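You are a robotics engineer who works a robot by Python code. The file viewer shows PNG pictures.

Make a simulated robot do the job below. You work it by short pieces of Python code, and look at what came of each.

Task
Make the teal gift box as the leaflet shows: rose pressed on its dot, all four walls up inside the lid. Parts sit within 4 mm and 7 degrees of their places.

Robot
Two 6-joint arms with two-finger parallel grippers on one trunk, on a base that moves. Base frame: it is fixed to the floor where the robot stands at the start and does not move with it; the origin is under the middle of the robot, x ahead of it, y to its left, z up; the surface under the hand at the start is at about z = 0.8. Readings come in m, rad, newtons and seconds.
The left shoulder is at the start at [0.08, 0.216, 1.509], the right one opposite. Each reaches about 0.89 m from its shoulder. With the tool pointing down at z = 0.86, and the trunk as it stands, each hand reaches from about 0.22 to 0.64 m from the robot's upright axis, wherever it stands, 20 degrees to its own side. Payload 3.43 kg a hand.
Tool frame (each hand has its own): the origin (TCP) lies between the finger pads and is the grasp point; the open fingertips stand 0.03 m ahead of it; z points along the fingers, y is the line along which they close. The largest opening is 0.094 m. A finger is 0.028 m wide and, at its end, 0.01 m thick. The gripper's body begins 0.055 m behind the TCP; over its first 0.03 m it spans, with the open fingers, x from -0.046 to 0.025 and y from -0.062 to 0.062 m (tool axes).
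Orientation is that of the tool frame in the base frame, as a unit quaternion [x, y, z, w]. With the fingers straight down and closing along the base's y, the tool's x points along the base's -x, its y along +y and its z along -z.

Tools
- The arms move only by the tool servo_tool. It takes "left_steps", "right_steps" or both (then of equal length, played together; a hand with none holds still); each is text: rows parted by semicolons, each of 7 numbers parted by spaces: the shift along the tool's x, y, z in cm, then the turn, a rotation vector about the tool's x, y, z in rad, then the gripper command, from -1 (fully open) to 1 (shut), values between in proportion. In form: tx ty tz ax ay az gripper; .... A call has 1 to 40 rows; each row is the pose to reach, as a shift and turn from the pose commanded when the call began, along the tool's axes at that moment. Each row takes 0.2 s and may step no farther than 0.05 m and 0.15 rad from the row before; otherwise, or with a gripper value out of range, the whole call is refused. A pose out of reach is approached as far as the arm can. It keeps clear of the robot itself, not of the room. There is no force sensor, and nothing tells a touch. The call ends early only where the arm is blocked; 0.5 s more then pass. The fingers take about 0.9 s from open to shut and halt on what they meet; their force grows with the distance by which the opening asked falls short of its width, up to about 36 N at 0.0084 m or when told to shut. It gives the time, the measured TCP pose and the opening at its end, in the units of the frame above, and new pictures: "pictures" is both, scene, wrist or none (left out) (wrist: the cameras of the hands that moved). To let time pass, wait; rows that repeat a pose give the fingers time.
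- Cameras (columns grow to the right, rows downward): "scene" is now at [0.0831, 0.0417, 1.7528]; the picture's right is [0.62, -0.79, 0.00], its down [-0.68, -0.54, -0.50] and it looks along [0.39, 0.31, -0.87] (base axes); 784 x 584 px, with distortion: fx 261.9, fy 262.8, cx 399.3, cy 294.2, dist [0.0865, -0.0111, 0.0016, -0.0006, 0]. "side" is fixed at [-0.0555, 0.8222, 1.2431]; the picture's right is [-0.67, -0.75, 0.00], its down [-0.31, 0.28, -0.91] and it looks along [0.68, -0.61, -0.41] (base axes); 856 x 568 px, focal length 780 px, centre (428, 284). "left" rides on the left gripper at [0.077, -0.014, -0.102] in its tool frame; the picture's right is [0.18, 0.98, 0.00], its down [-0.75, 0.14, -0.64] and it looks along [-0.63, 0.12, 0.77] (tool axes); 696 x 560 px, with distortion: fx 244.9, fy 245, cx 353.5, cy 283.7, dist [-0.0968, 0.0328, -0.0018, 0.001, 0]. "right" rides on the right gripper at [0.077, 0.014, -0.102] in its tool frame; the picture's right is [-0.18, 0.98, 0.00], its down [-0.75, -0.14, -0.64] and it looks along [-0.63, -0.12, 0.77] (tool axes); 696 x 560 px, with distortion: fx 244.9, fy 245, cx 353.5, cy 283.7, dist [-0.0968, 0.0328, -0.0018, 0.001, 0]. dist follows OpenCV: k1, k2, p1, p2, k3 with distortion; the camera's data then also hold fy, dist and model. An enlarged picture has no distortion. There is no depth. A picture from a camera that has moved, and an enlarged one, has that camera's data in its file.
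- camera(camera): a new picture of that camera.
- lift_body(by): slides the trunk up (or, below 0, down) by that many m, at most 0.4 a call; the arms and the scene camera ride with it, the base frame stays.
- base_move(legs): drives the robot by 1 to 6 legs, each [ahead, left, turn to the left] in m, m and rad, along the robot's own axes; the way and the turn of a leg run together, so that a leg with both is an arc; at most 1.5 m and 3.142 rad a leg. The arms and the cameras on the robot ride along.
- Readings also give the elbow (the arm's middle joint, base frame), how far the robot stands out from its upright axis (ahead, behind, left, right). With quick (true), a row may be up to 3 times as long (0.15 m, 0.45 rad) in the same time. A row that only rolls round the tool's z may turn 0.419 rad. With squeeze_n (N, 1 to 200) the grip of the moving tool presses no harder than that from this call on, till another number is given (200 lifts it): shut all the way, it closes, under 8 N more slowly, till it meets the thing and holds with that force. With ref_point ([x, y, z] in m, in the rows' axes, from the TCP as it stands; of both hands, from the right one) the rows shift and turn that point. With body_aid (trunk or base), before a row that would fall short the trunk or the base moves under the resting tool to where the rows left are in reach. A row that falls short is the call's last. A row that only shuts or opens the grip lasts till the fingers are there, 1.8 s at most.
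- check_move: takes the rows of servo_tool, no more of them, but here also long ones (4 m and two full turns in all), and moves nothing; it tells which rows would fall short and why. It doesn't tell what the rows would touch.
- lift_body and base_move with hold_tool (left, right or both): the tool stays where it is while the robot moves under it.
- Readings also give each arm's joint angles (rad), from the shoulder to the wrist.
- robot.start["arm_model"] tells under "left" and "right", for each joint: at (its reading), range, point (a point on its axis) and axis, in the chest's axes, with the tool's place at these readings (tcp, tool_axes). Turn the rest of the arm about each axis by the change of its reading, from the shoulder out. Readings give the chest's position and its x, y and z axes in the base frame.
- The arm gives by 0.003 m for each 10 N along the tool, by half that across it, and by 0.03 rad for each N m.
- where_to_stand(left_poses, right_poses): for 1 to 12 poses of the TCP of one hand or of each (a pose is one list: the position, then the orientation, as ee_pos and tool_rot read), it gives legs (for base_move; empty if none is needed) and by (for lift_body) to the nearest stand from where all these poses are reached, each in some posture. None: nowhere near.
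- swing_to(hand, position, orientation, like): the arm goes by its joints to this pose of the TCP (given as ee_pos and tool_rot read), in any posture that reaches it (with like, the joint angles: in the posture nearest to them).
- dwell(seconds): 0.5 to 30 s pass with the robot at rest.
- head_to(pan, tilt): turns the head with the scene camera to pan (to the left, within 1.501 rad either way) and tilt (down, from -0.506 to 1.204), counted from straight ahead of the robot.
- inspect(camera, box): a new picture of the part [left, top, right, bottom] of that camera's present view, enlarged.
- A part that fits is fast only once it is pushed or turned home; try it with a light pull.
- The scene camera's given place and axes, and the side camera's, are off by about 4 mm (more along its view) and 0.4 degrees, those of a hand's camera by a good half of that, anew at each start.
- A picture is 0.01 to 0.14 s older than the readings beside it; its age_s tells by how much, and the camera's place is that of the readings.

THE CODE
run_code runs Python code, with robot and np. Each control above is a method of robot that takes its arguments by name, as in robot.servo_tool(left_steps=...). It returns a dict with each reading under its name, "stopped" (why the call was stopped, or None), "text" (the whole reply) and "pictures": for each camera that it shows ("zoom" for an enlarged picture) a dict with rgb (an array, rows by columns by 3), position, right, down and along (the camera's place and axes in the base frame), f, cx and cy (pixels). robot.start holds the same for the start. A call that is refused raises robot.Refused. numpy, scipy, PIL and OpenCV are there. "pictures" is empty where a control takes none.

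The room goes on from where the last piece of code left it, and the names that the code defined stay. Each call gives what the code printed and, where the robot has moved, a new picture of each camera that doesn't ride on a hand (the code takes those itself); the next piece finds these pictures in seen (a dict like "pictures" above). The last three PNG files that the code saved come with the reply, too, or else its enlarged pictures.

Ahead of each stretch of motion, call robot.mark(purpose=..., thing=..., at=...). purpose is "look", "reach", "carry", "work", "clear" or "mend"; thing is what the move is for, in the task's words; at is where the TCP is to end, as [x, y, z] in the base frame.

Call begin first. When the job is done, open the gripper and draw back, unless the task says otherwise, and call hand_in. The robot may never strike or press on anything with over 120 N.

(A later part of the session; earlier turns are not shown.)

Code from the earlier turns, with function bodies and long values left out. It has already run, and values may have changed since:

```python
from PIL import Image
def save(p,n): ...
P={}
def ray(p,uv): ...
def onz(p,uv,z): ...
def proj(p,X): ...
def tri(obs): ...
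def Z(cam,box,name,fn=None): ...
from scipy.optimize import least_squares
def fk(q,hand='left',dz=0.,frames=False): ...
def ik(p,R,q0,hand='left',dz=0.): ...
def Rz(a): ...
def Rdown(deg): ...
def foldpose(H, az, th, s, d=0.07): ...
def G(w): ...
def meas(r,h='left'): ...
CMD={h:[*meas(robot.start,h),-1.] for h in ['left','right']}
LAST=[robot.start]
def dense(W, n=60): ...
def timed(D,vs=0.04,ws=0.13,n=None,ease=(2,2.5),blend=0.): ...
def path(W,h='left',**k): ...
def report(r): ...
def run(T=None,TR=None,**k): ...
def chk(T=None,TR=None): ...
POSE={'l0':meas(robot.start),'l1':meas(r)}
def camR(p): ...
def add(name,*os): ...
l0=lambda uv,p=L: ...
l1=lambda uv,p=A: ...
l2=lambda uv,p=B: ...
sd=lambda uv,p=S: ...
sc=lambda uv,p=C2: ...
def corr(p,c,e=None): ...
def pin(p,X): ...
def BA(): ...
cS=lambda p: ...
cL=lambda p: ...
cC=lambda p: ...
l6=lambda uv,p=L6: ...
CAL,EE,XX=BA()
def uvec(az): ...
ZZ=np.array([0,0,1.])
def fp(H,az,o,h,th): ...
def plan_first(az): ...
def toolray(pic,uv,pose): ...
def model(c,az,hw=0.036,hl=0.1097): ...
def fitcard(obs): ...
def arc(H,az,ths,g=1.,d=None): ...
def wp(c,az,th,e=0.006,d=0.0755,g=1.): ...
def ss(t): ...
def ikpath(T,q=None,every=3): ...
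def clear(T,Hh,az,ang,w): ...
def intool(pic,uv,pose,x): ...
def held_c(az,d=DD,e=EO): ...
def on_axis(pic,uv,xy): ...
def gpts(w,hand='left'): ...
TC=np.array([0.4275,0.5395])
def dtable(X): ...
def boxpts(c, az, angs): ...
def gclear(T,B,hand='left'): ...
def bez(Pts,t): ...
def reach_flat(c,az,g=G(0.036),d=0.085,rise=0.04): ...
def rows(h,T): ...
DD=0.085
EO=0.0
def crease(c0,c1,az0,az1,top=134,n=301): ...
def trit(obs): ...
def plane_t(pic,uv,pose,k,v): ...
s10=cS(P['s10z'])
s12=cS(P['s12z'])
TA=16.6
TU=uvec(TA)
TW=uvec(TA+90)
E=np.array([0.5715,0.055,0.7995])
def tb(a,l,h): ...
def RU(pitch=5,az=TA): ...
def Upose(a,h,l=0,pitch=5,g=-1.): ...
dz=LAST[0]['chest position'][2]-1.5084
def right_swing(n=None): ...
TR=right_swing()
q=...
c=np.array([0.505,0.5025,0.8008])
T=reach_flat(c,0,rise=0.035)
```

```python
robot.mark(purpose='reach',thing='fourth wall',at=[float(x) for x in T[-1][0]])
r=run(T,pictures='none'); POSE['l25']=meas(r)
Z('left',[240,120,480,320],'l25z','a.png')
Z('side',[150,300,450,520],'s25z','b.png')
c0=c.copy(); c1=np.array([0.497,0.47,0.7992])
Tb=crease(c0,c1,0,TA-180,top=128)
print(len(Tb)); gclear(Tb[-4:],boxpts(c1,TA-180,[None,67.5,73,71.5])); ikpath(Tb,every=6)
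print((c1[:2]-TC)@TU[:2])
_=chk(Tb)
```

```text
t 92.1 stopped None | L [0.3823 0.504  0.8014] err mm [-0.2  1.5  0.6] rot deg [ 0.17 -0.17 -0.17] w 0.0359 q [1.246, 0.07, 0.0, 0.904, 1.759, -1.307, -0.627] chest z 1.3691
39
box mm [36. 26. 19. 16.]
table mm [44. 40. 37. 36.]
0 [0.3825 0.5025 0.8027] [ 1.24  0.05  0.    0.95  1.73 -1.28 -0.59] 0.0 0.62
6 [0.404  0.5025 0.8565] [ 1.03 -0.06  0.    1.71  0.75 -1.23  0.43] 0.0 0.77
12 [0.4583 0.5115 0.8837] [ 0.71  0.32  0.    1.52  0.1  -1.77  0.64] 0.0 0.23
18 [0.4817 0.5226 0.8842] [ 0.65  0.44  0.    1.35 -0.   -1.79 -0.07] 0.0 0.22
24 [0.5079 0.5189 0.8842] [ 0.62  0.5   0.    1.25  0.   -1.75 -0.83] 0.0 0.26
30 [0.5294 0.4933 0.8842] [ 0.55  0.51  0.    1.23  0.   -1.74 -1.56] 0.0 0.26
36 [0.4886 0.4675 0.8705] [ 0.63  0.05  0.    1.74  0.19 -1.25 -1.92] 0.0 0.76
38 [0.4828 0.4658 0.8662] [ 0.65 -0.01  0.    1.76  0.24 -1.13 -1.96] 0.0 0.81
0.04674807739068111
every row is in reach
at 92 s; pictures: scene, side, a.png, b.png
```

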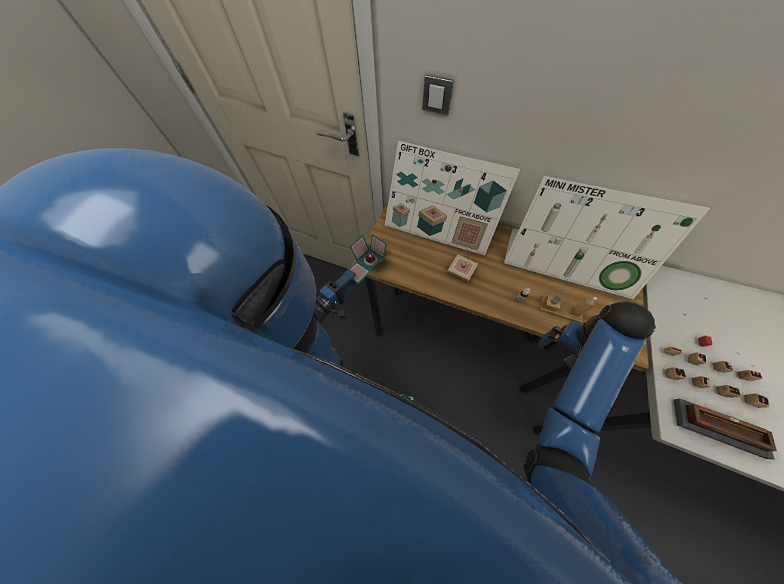

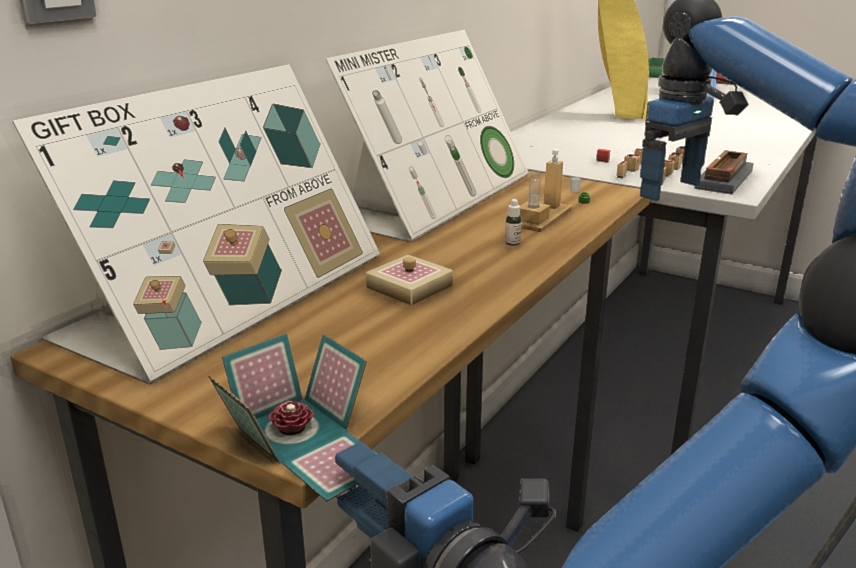

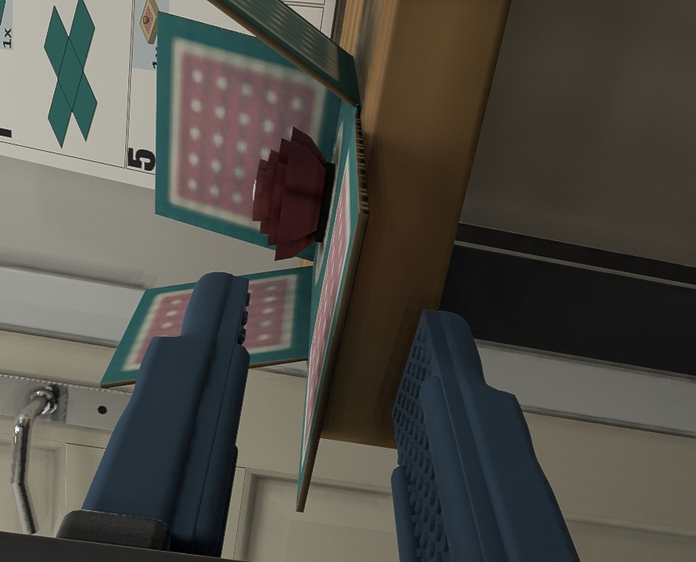

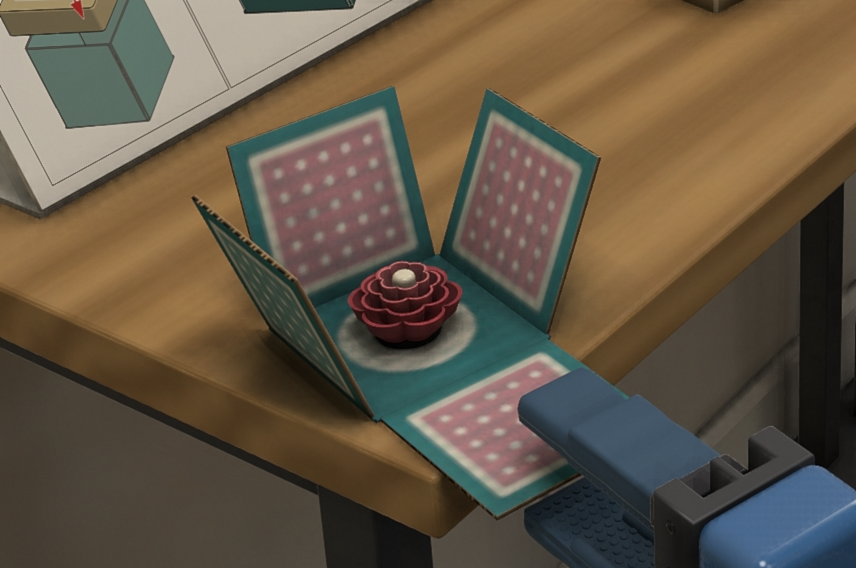

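```python
r=run([(CMD['left'][0],CMD['left'][1],1.)],pictures='none')
if r['left_grip_width']<0.003 and not r['stopped']:
    robot.mark(purpose='work',thing='fourth wall',at=[float(x) for x in Tb[-1][0]])
    r=run(Tb,pictures='none'); POSE['l26']=meas(r)
Z('left',[220,100,500,330],'l26z','a.png')
def right_swing(n=None):
    p0,R0,_=CMD['right']; dz=LAST[0]['chest position'][2]-1.5084
    q0=ik(p0,R0,LAST[0]['right_joint angles'],'right',dz)[0]
    p1,R1,_=Upose(-0.062,-0.003); q1=ik(p1,R1,[-0.71,0,0,1.05,-2.32,-0.58,-0.69],'right',dz)[0]
    Dn=[]
    for t in np.linspace(0,1,121):
        p,R=fk(q0+(q1-q0)*t,'right',dz)
        pl=p0+(p1-p0)*t
        Dn.append((0.4*p+0.6*pl-TU*0.035*np.sin(np.pi*t**1.5)-ZZ*0.01*np.sin(np.pi*t**2),R,-1.))
    return timed(Dn,vs=0.03,ws=0.135,n=n,ease=(3,4))
TR=right_swing(); n=len(TR)
c2=tb(0.005,0,0); c2[2]=0.8003
Ds=[wp(c1+(c2-c1)*t,TA-180,128+(100-128)*ss(t/0.5),EO,DD) for t in np.linspace(0,1,101)]
Ts=timed(Ds,vs=0.02,ws=0.06,n=n,ease=(4,5)); print(n)
gclear(TR,boxpts(c2,TA,[73,71.5,100,67.5]),'right')
ikpath(Ts,every=5)
_=chk(Ts,TR)
```

```text
t 94.0 stopped None | L [0.3826 0.5037 0.8023] err mm [0.1 1.2 1.5] rot deg [ 0.17 -0.06 -0.17] w 0.0012 q [1.243, 0.068, 0.0, 0.908, 1.759, -1.304, -0.625] chest z 1.3691
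t 102.1 stopped None | L [0.4827 0.4654 0.8671] err mm [-0.1 -0.4  0.9] rot deg [ 0.33 -0.35  0.1 ] w 0.0012 q [0.649, -0.012, 0.0, 1.766, 0.241, -1.126, -1.962] chest z 1.3691
29
box mm [104. 101.  97.  93.  86.  82.  78.  74.  76.  72.  70.  71.  67.  61.
  61.  62.  56.  42.  26.  16.   4.   5.   5.   8.  12.  17.  21.  25.
  26.]
table mm [115. 109. 102.  98.  98.  99. 103. 106. 109. 112. 114. 116. 115. 111.
 107. 102.  96.  90.  84.  77.  71.  65.  60.  57.  56.  59.  60.  62.
  62.]
0 [0.4832 0.4636 0.8662] [ 0.64 -0.01  0.    1.76  0.24 -1.13 -1.96] 0.0 0.81
5 [0.5045 0.3995 0.8724] [ 0.44  0.01  0.    1.8   0.08 -1.29 -1.73] 0.0 0.72
10 [0.539  0.3274 0.8814] [ 0.23  0.18  0.    1.69 -0.02 -1.6  -1.52] 0.0 0.41
15 [0.5634 0.2436 0.8835] [ 0.04  0.28  0.    1.58 -0.04 -1.69 -1.33] 0.0 0.32
20 [0.5799 0.1575 0.8838] [-0.14  0.34  0.    1.5  -0.07 -1.67 -1.15] 0.0 0.33
25 [0.5951 0.0784 0.884 ] [-0.3   0.43  0.    1.35 -0.1  -1.64 -1.  ] 0.0 0.37
28 [0.5981 0.0629 0.884 ] [-0.32  0.45  0.    1.32 -0.1  -1.63 -0.97] 0.0 0.38
every row is in reach
at 102 s; pictures: scene, side, a.png
```

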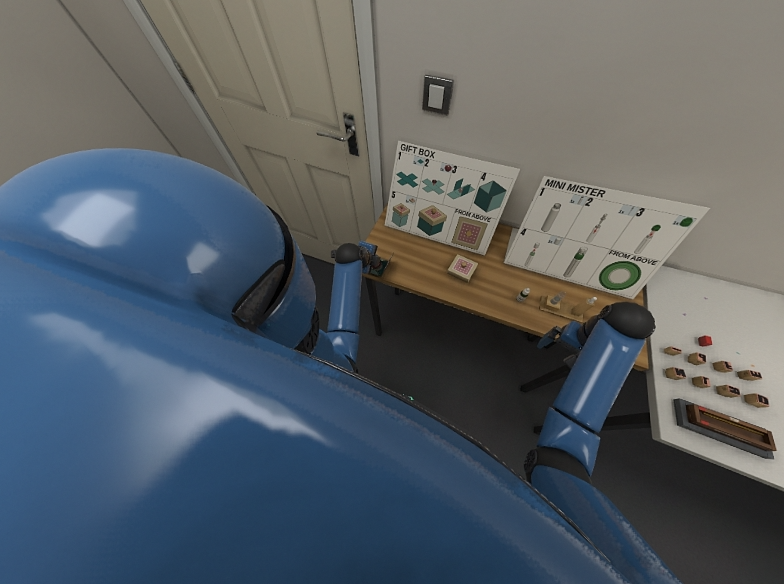

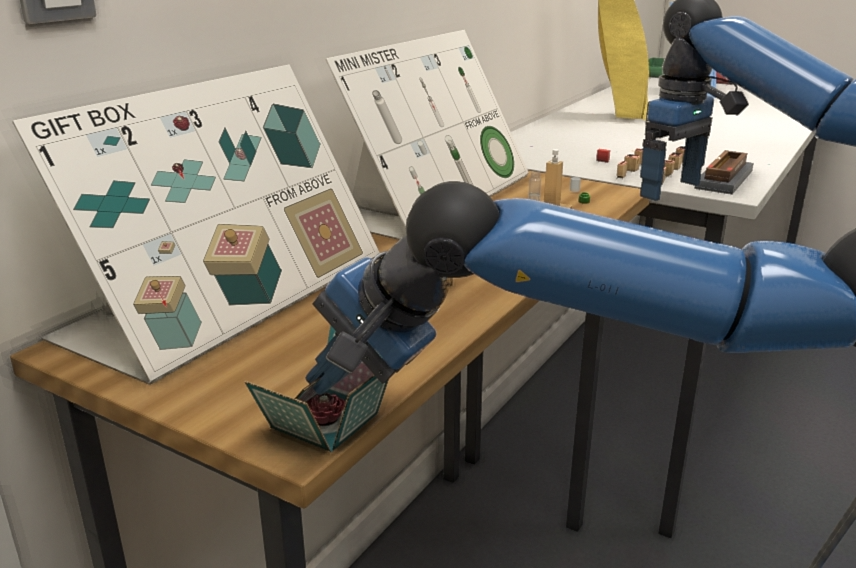

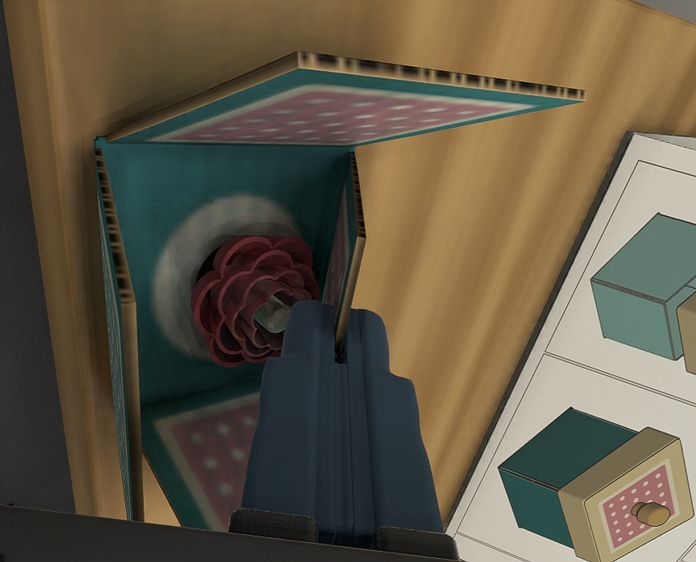

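```python
TR=[(p-TU*0.022*np.sin(np.pi*((i+1)/len(TR))**2.2),R,g) for i,(p,R,g) in enumerate(TR)]
gclear(TR,boxpts(c2,TA,[73,71.5,100,67.5]),'right')
rc=chk(Ts,TR)
if rc['text'].startswith('every'):
    robot.mark(purpose='carry',thing='teal gift box',at=[float(x) for x in Ts[-1][0]])
    r=run(Ts,TR,pictures='none'); POSE['l27']=meas(r); POSE['r27']=meas(r,'right')
    print(r['right_ee_pos'],CMD['right'][0],r['right_joint angles'])
    P['r27']=robot.camera(camera='right')['pictures']['right']
    Z('right',[200,60,500,320],'r27z','a.png')
    Z('side',[460,190,660,350],'s27z','b.png')
    Z('left',[160,80,500,360],'l27z','c.png')
```

```text
box mm [104. 101.  97.  93.  87.  83.  80.  77.  80.  77.  77.  79.  75.  73.
  75.  76.  68.  55.  42.  30.  24.  25.  25.  26.  28.  30.  31.  30.
  26.]
table mm [115. 109. 103.  99.  99. 101. 106. 110. 115. 119. 122. 125. 123. 120.
 117. 113. 109. 104.  99.  94.  89.  83.  79.  75.  73.  73.  70.  67.
  62.]
every row is in reach
t 108.4 stopped None | L [0.5968 0.0616 0.8858] err mm [-1.3 -1.3  1.8] rot deg [ 0.2  -0.31  0.31] w 0.0012 q [-0.328, 0.45, 0.0, 1.321, -0.106, -1.625, -0.96] chest z 1.3691
[0.4851, 0.0285, 0.8] [0.4834 0.0287 0.7991] [-0.726, -0.047, 0.0, 1.108, -2.283, -0.588, -0.723]
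at 108 s; pictures: scene, side, a.png, b.png, c.png
```

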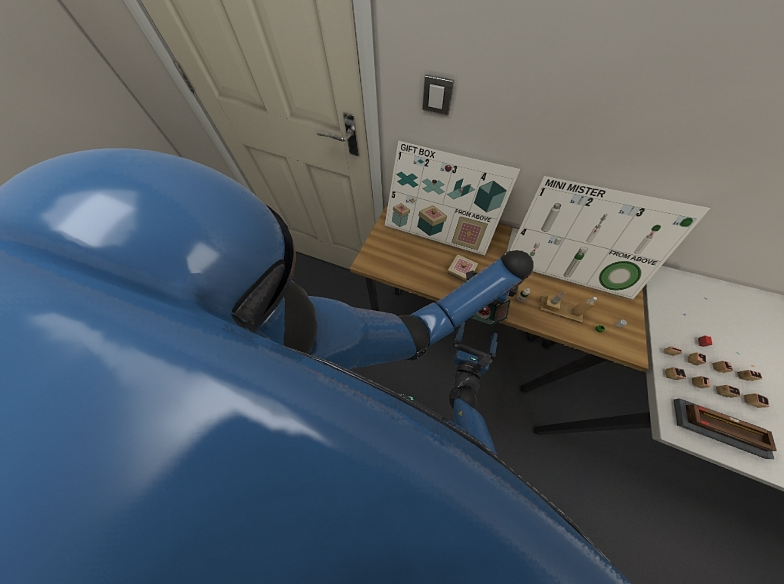

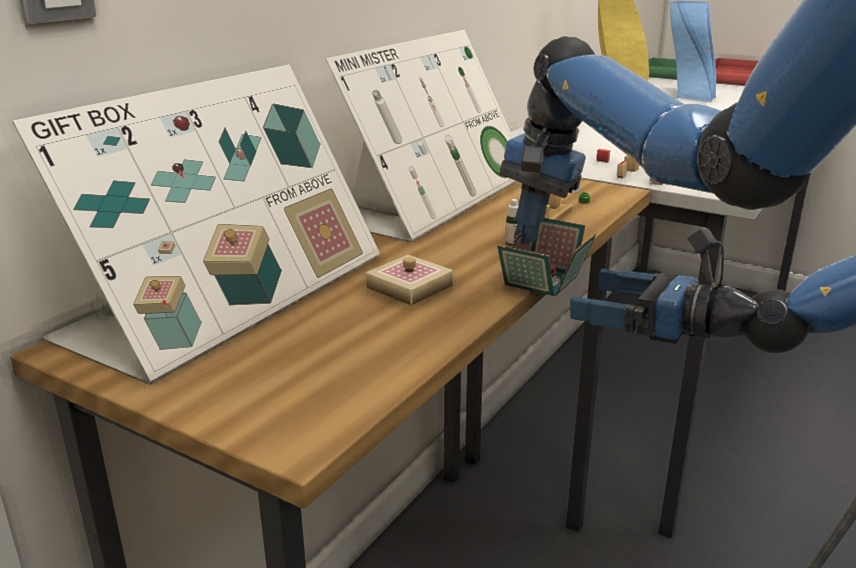

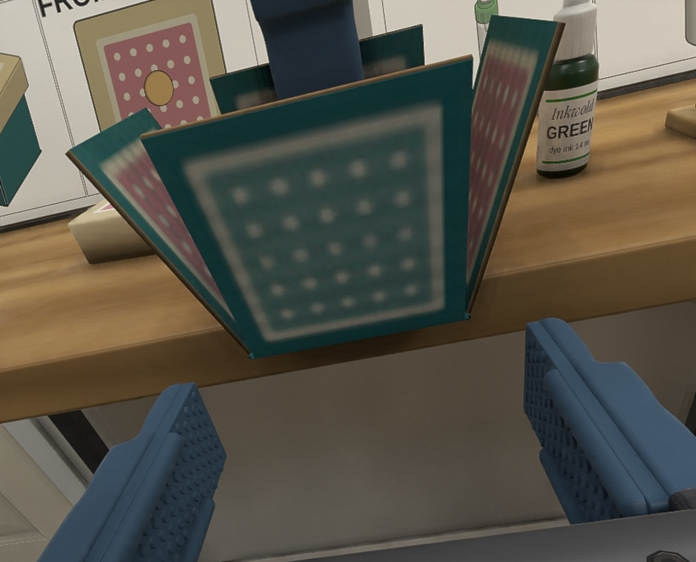

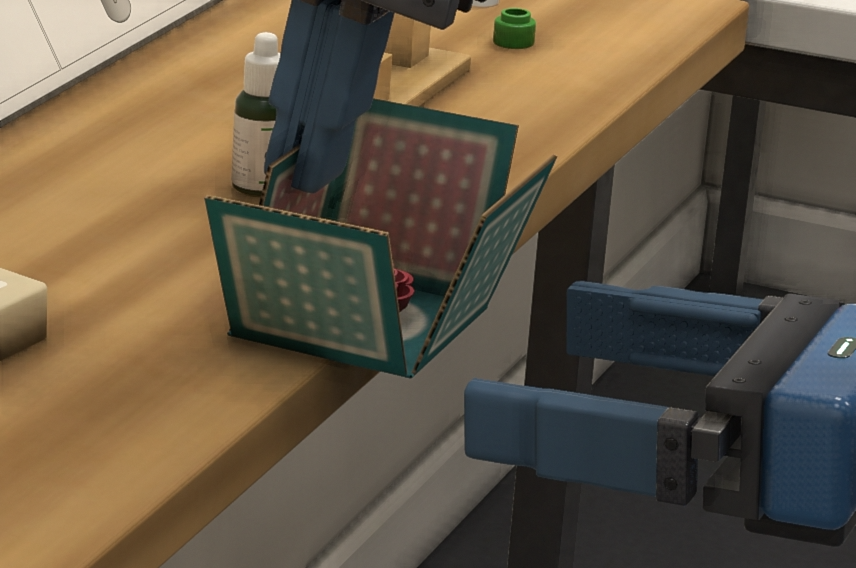

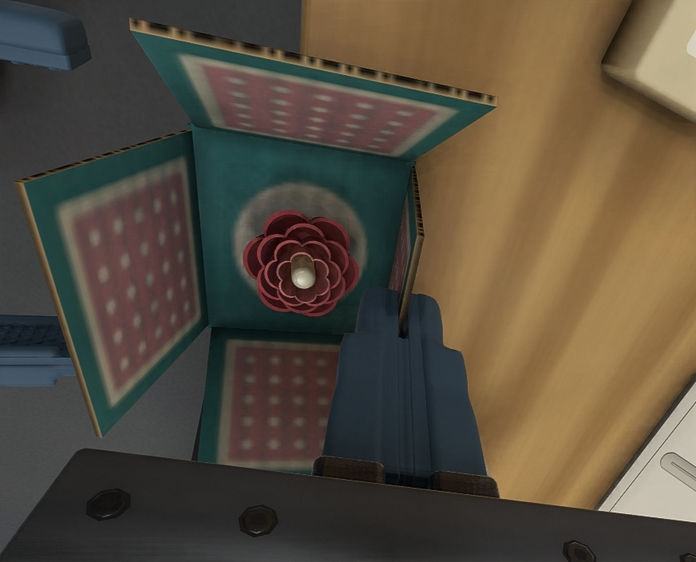

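```python
def totb(X): d=np.array(X)-E; return np.array([d@TU,d@TW,d[2]])
L27,S27,R27=cL(P['l27z']),cS(P['s27z']),P['r27z']
pts={'bnl':((410,375),(192,126),(251,357)),'bnr':((487,310),(209,326),(469,317)),'ntl':((483,217),(21,182),(143,135)),'ntr':((555,157),(99,435),(472,57)),'ltn':((387,233),(132,23),(67,153)),'ltf':((206,198),(495,101),(151,110))}
XS={}
for k,(s_,l_,r_) in pts.items():
    X,res=tri([(S27,s_),(L27,l_)]); X2,res2=tri([(S27,s_),(L27,l_),(R27,r_)]); XS[k]=X2; print(k,totb(X),res,totb(X2),res2)
print('rtn',totb(tri([(S27,(517,125)),(R27,(562,22))])[0]))
p,R=POSE['r27']
for s_,r_,xt in [((568,288),(527,324),[.0138,.0483,.03]),((568,353),(523,402),[-.0138,.0483,.03])]:
    X,res=tri([(S27,s_),(R27,r_)]); print('tip',totb(X),res,'model',totb(p+R@np.array(xt)),'cmd',totb(CMD['right'][0]+CMD['right'][1]@np.array(xt)))
for uv in [(192,385),(226,457),(527,324),(523,402)]: print(plane_t(R27,uv,POSE['r27'],2,0.03))
print('table edge',[totb(onz(L27,uv,0.7985)) for uv in [(303,5),(303,45)]])
print('table edge right cam',[totb(onz(R27,uv,0.7985)) for uv in [(5,368),(690,250)]])
```

```text
bnl [-0.0319  0.0373  0.0014] [0.0006, 0.0006] [-0.0314  0.0375  0.0032] [0.0019, 0.0005, 0.0019]
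bnr [-0.0317 -0.039  -0.0014] [0.0006, 0.0006] [-0.0312 -0.0376  0.002 ] [0.0027, 0.0011, 0.0031]
ntl [-0.0548  0.0358  0.0691] [0.0004, 0.0004] [-0.0541  0.0357  0.0714] [0.0022, 0.0012, 0.0029]
ntr [-0.0546 -0.0367  0.0685] [0.0002, 0.0002] [-0.0544 -0.0359  0.0708] [0.0018, 0.0014, 0.0029]
ltn [-0.0305  0.0658  0.0682] [0.0007, 0.0007] [-0.0301  0.0655  0.0699] [0.0018, 0.0009, 0.0019]
ltf [0.0408 0.0664 0.0671] [0.0006, 0.0006] [0.0413 0.0649 0.0684] [0.002, 0.0018, 0.0032]
rtn [-0.0302 -0.0611  0.0713]
tip [-0.06   -0.0491  0.0132] [0.002, 0.002] model [-0.0592 -0.049   0.0115] cmd [-0.0608 -0.0483  0.0107]
tip [-0.0618 -0.0489 -0.0132] [0.0031, 0.0031] model [-0.0616 -0.0489 -0.016 ] cmd [-0.0632 -0.0483 -0.0167]
[ 0.0166 -0.0486  0.03  ]
[-0.0107 -0.048   0.03  ]
[0.0172 0.049  0.03  ]
[-0.0076  0.0486  0.03  ]
table edge [array([ 0.0015,  0.074 , -0.001 ]), array([ 0.0021,  0.0646, -0.001 ])]
table edge right cam [array([ 0.0107,  0.1597, -0.001 ]), array([-0.    , -0.1231, -0.001 ])]
at 108 s; pictures: none, as the robot has not moved
```

```python
# calibrate the right camera from its fingertips and the shared points
tipsR=[((192,385),[.0138,-.0485,.03]),((226,457),[-.0138,-.0485,.03]),((527,324),[.0138,.0485,.03]),((523,402),[-.0138,.0485,.03])]
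XT={k:tri([(S27,v[0]),(L27,v[1])])[0] for k,v in pts.items()}
def fR(c):
    q=corr(R27,c); p,R=POSE['r27']
    return np.r_[np.concatenate([(pin(q,XT[k])-v[2])/4 for k,v in pts.items()]),np.concatenate([(pin(q,p+R@np.array(x))-uv)/4 for uv,x in tipsR]),c/[.003,.003,.003,.006,.006,.006]]
s=least_squares(fR,np.zeros(6),x_scale=1e-3); CAL['R']=s.x; print(s.x,np.abs(s.fun).max()); cR=lambda p:corr(p,CAL['R'])
def Lbox(a,th=100):
    c=tb(a,0,0); c[2]=0.8003; return wp(c,TA-180,th,EO,DD)
# (tip along, tip height, box centre)
key=np.array([[-0.062,-0.003,0.005],[-0.045,-0.006,0.002],[-0.028,-0.006,-0.002],[-0.015,-0.006,-0.004],[-0.011,-0.005,-0.004],[-0.0105,0.001,-0.004],[-0.0105,0.009,-0.005],[-0.009,0.017,-0.005],[-0.004,0.023,-0.003],[0.008,0.025,0.003],[0.023,0.025,0.011],[0.038,0.025,0.019],[0.052,0.025,0.026],[0.063,0.025,0.032],[0.069,0.025,0.0350],[0.071,0.025,0.0355]])[1:]
TR=[Upose(a,h) for a,h,_ in key]; Ts=[Lbox(c) for _,_,c in key]
rc=chk(Ts,TR)
if rc['text'].startswith('every'):
    robot.mark(purpose='work',thing='four walls',at=[float(x) for x in TR[-1][0]])
    r=run(Ts,TR,pictures='none'); POSE['l28']=meas(r); POSE['r28']=meas(r,'right')
    print(r['right_ee_pos'],CMD['right'][0],r['right_joint angles'])
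    Z('right',[150,40,550,380],'r28z','a.png')
    Z('side',[450,190,610,320],'s28z','b.png')
    Z('left',[160,80,500,360],'l28z','c.png')
```

```text
[ 0.0004  0.004   0.002   0.0008 -0.0032  0.0001] 1.889786060076915
every row is in reach
t 111.8 stopped None | L [0.6263 0.0709 0.8856] err mm [-1.  -0.7  1.6] rot deg [ 0.12 -0.24  0.15] w 0.0012 q [-0.293, 0.532, 0.0, 1.189, -0.098, -1.571, -0.991] chest z 1.3691
[0.6115, 0.0648, 0.8289] [0.6109 0.0667 0.8271] [-0.586, 0.307, 0.0, 0.75, -2.501, -0.51, -0.546]
at 112 s; pictures: scene, side, a.png, b.png, c.png
```

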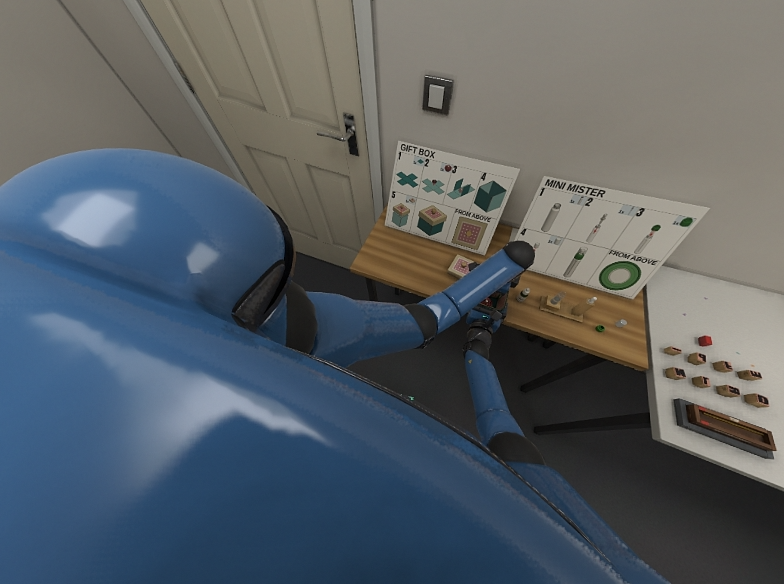

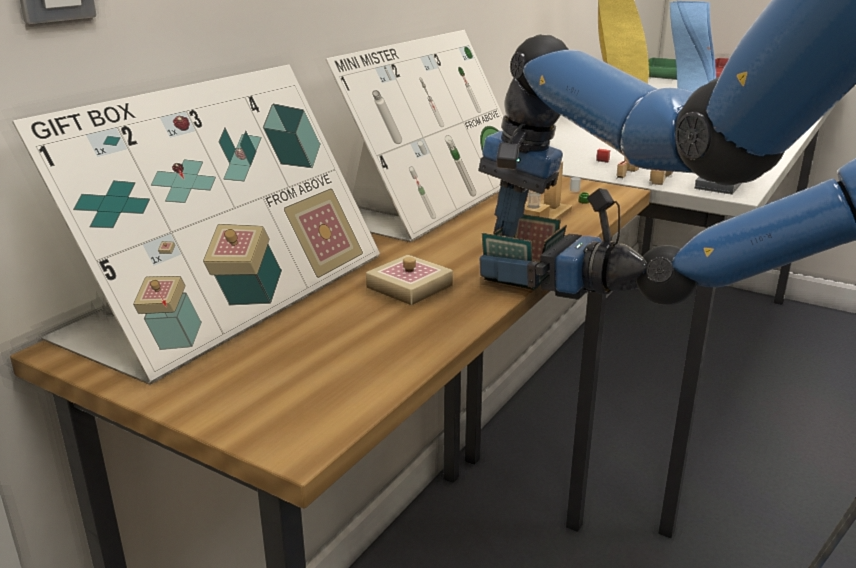

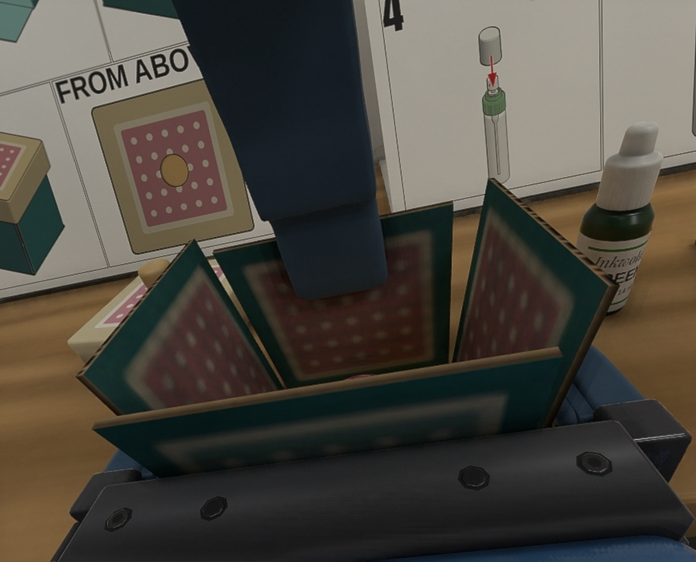

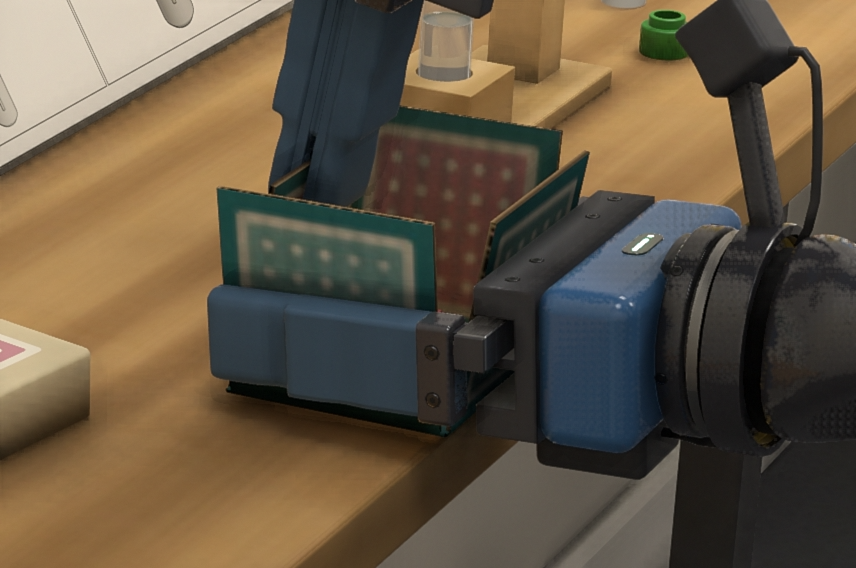

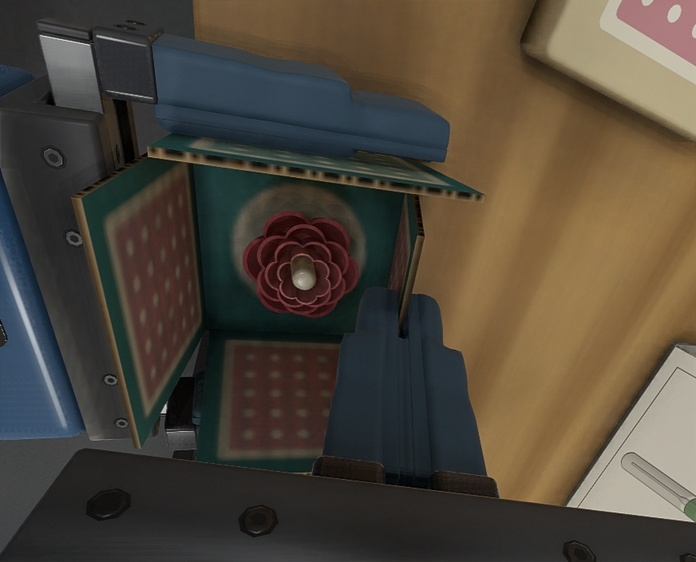

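```python
L28,S28,R28=cL(P['l28z']),cS(P['s28z']),cR(P['r28z'])
for k,(s_,l_,r_) in {'ntl':((491,224),(77,198),(95,428)),'ntr':((587,152),(137,446),(560,349)),'ltn':((433,224),(150,150),(78,375)),'ltf':((218,188),(483,197),(194,241))}.items():
    X,res=tri([(S28,s_),(L28,l_),(R28,r_)]); print(k,totb(X),res)
print('rtn',totb(tri([(S28,(561,130)),(R28,(615,285))])[0]))
print('ftl',totb(tri([(L28,(420,236)),(R28,(213,251))])[0]))
print('bnl',totb(plane_t(S28,(446,431),(E,Rz(np.radians(TA))),1,0.037)+0) if False else plane_t(S28,(446,431),(E,Rz(np.radians(TA))),1,0.037))
print('bfl',plane_t(S28,(227,390),(E,Rz(np.radians(TA))),1,0.037))
p,R=POSE['r28']; print('palm top',totb(p+R@np.array([.024,0,-.055])),'tcp',totb(p))
print('palm top seen',*tri([(S28,(474,287)),(R28,(87,490))]))
print('xbox corner',plane_t(S28,(538,460),POSE['r28'],0,-0.046),plane_t(S28,(538,460),POSE['r28'],1,-0.018))
```

```text
ntl [-0.0132  0.0358  0.0733] [0.0014, 0.002, 0.0016]
ntr [-0.0138 -0.0352  0.0746] [0.001, 0.0013, 0.0013]
ltn [0.0014 0.0467 0.0739] [0.0009, 0.0018, 0.0016]
ltf [0.0734 0.0467 0.0703] [0.0013, 0.0018, 0.0013]
rtn [ 0.0027 -0.0516  0.0732]
ftl [0.0596 0.0358 0.0698]
bnl [-0.0022  0.037   0.0043]
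bfl [0.0735 0.037  0.0001]
palm top [-0.0116 -0.002   0.0581] tcp [ 0.0411 -0.002   0.0294]
palm top seen [0.5455 0.0965 0.8571] [0.0005, 0.0005]
xbox corner [-0.046  -0.0123 -0.0597] [-0.0433 -0.018  -0.0622]
at 112 s; pictures: none, as the robot has not moved
```

```python
TR=[Upose(0.071+0.013*t,0.025-0.004*t,0.002*t) for t in (0.2,0.55,0.87,1.0)]
robot.mark(purpose='work',thing='four walls',at=[float(x) for x in TR[-1][0]])
r=run(None,TR,pictures='none'); POSE['l29']=meas(r); POSE['r29']=meas(r,'right')
print(r['right_ee_pos'],CMD['right'][0],r['right_joint angles'])
Z('right',[150,40,550,380],'r29z','a.png')
Z('side',[450,190,610,320],'s29z','b.png')
Z('left',[160,80,500,360],'l29z','c.png')
```

```text
t 112.8 stopped None | L [0.6277 0.0724 0.8845] err mm [0.4 0.8 0.5] rot deg [-0.12 -0.35  0.29] w 0.0012 q [-0.293, 0.531, 0.0, 1.19, -0.099, -1.567, -0.991] chest z 1.3691
[0.6233, 0.0725, 0.8258] [0.6228 0.0724 0.8231] [-0.583, 0.384, 0.0, 0.609, -2.573, -0.56, -0.466]
at 113 s; pictures: scene, side, a.png, b.png, c.png
```

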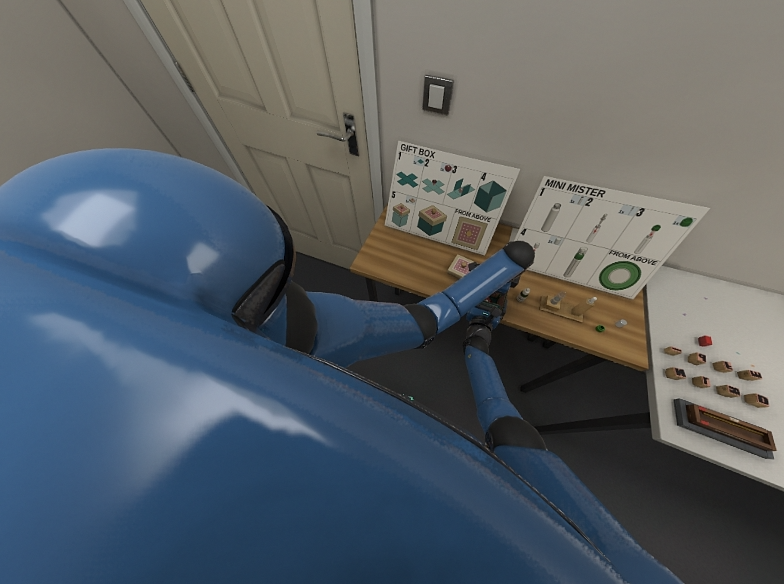

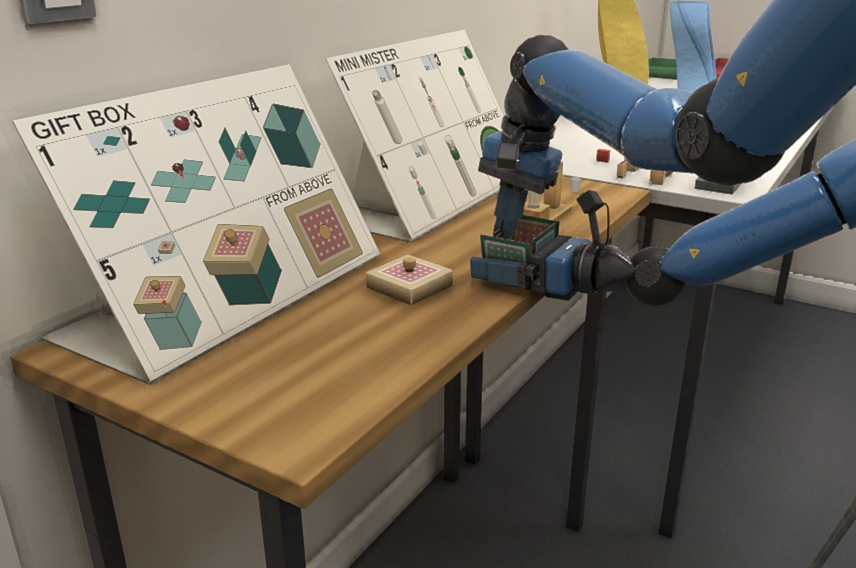

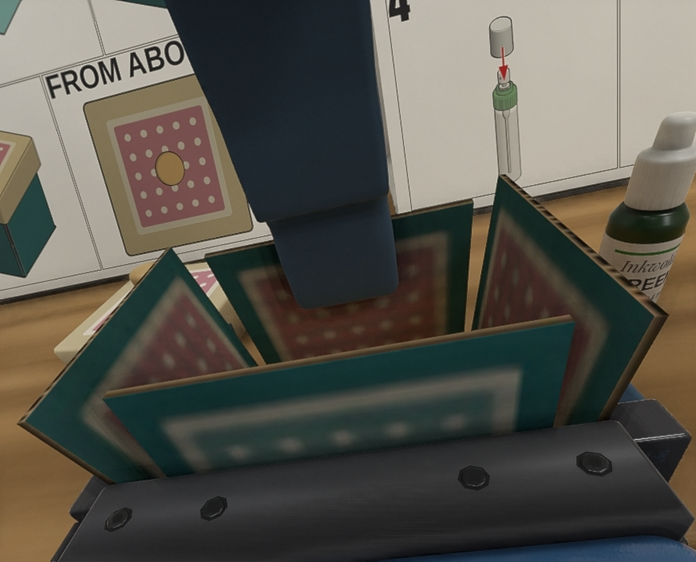

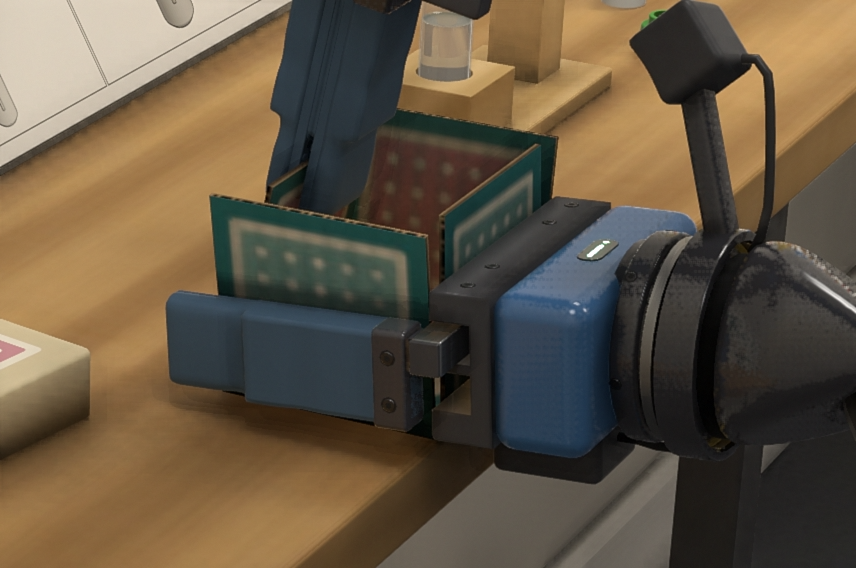

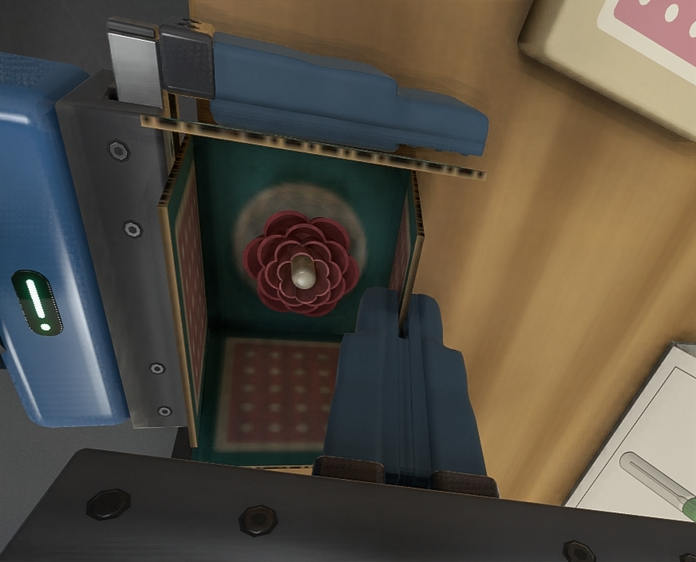

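```python
L29,S29,R29=cL(P['l29z']),cS(P['s29z']),cR(P['r29z'])
for k,(s_,l_,r_) in {'ntl':((441,213),(162,207),(104,394)),'ntr':((539,146),(194,446),(571,318)),'ltn':((427,236),(141,121),(19,423)),'ltf':((210,196),(486,176),(171,249))}.items():
    X,res=tri([(S29,s_),(L29,l_),(R29,r_)]); print(k,totb(X),res)
p,R,_=CMD['right']
r=run(None,[(p,R,G(0.0765))],pictures='none'); POSE['l30']=meas(r); POSE['r30']=meas(r,'right')
print(r['right_ee_pos'],r['right_grip_width'])
Z('right',[150,40,550,380],'r30z','a.png')
Z('side',[450,190,610,320],'s30z','b.png')
Z('left',[160,80,500,360],'l30z','c.png')
```

```text
ntl [0.004  0.0361 0.074 ] [0.0003, 0.001, 0.0009]
ntr [ 0.0035 -0.0357  0.0736] [0.0005, 0.0009, 0.0013]
ltn [0.0016 0.0514 0.0725] [0.0002, 0.0006, 0.0007]
ltf [0.0739 0.0512 0.0705] [0.0002, 0.0011, 0.0011]
t 113.9 stopped None | L [0.6276 0.0727 0.8844] err mm [0.3 1.1 0.4] rot deg [ 0.26 -0.63  0.15] w 0.0012 q [-0.293, 0.531, 0.0, 1.192, -0.101, -1.567, -0.991] chest z 1.3691
[0.6235, 0.0707, 0.8264] 0.0801
at 114 s; pictures: scene, side, a.png, b.png, c.png
```

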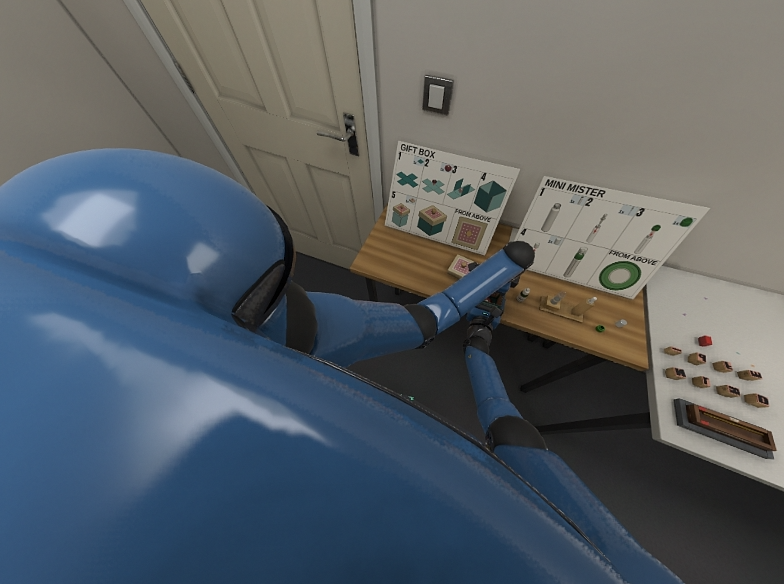

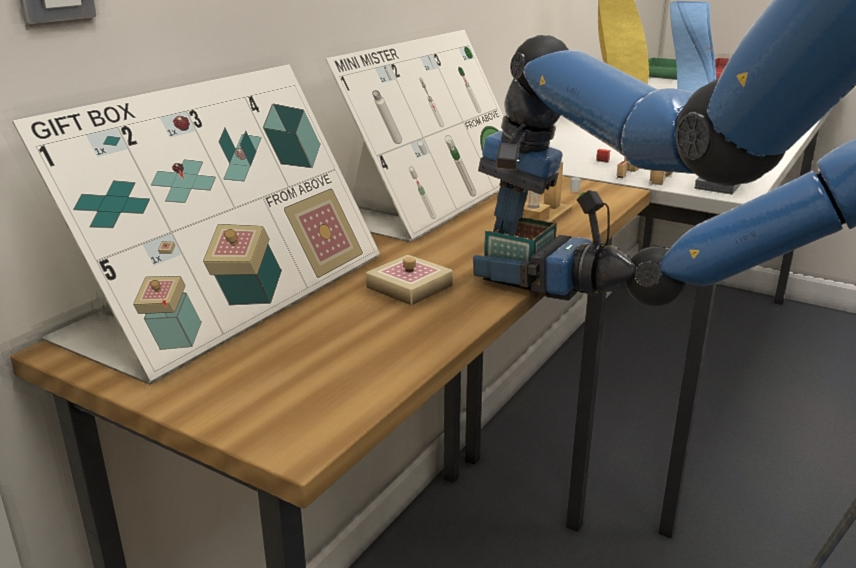

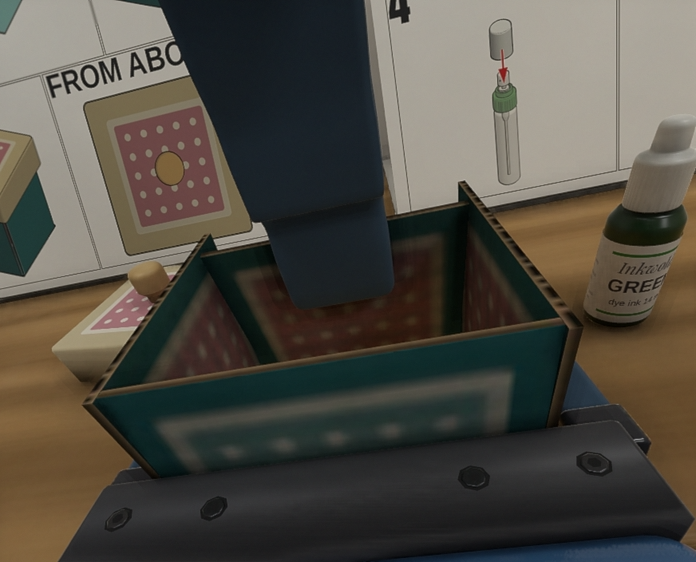

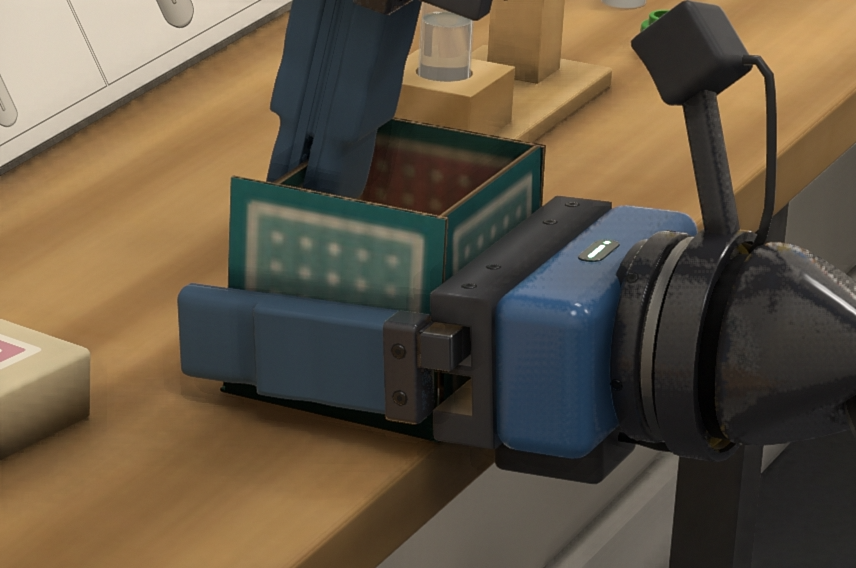

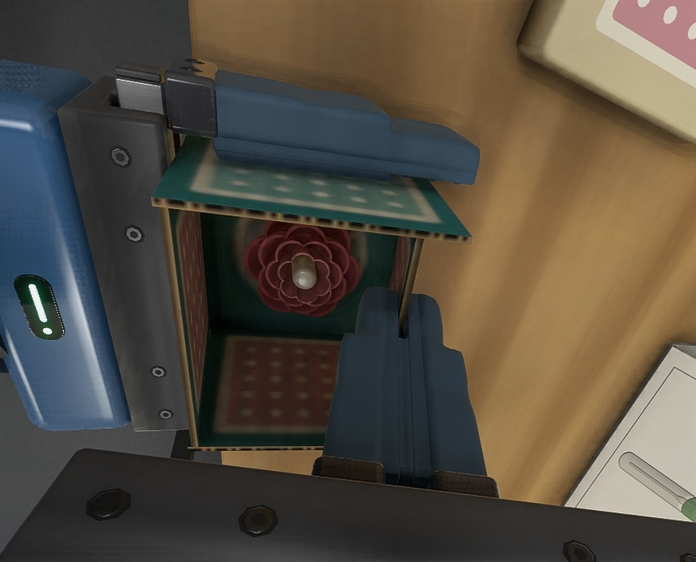

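```python
robot.mark(purpose='clear',thing='fourth wall',at=[float(x) for x in CMD['left'][0]])
p,R,_=CMD['left']
r=run([(p,R,G(0.036))],pictures='none'); POSE['l31']=meas(r); POSE['r31']=meas(r,'right')
print(r['right_ee_pos'],r['right_grip_width'])
Z('right',[150,40,550,380],'r31z','a.png')
Z('left',[160,80,500,360],'l31z','c.png')
```

```text
t 114.7 stopped None | L [0.6267 0.0721 0.8836] err mm [-0.6  0.5 -0.4] rot deg [ 0.53 -0.26  0.18] w 0.0361 q [-0.295, 0.532, 0.0, 1.185, -0.106, -1.571, -0.99] chest z 1.369
[0.6244, 0.0714, 0.8247] 0.0805
at 115 s; pictures: scene, side, a.png, c.png
```

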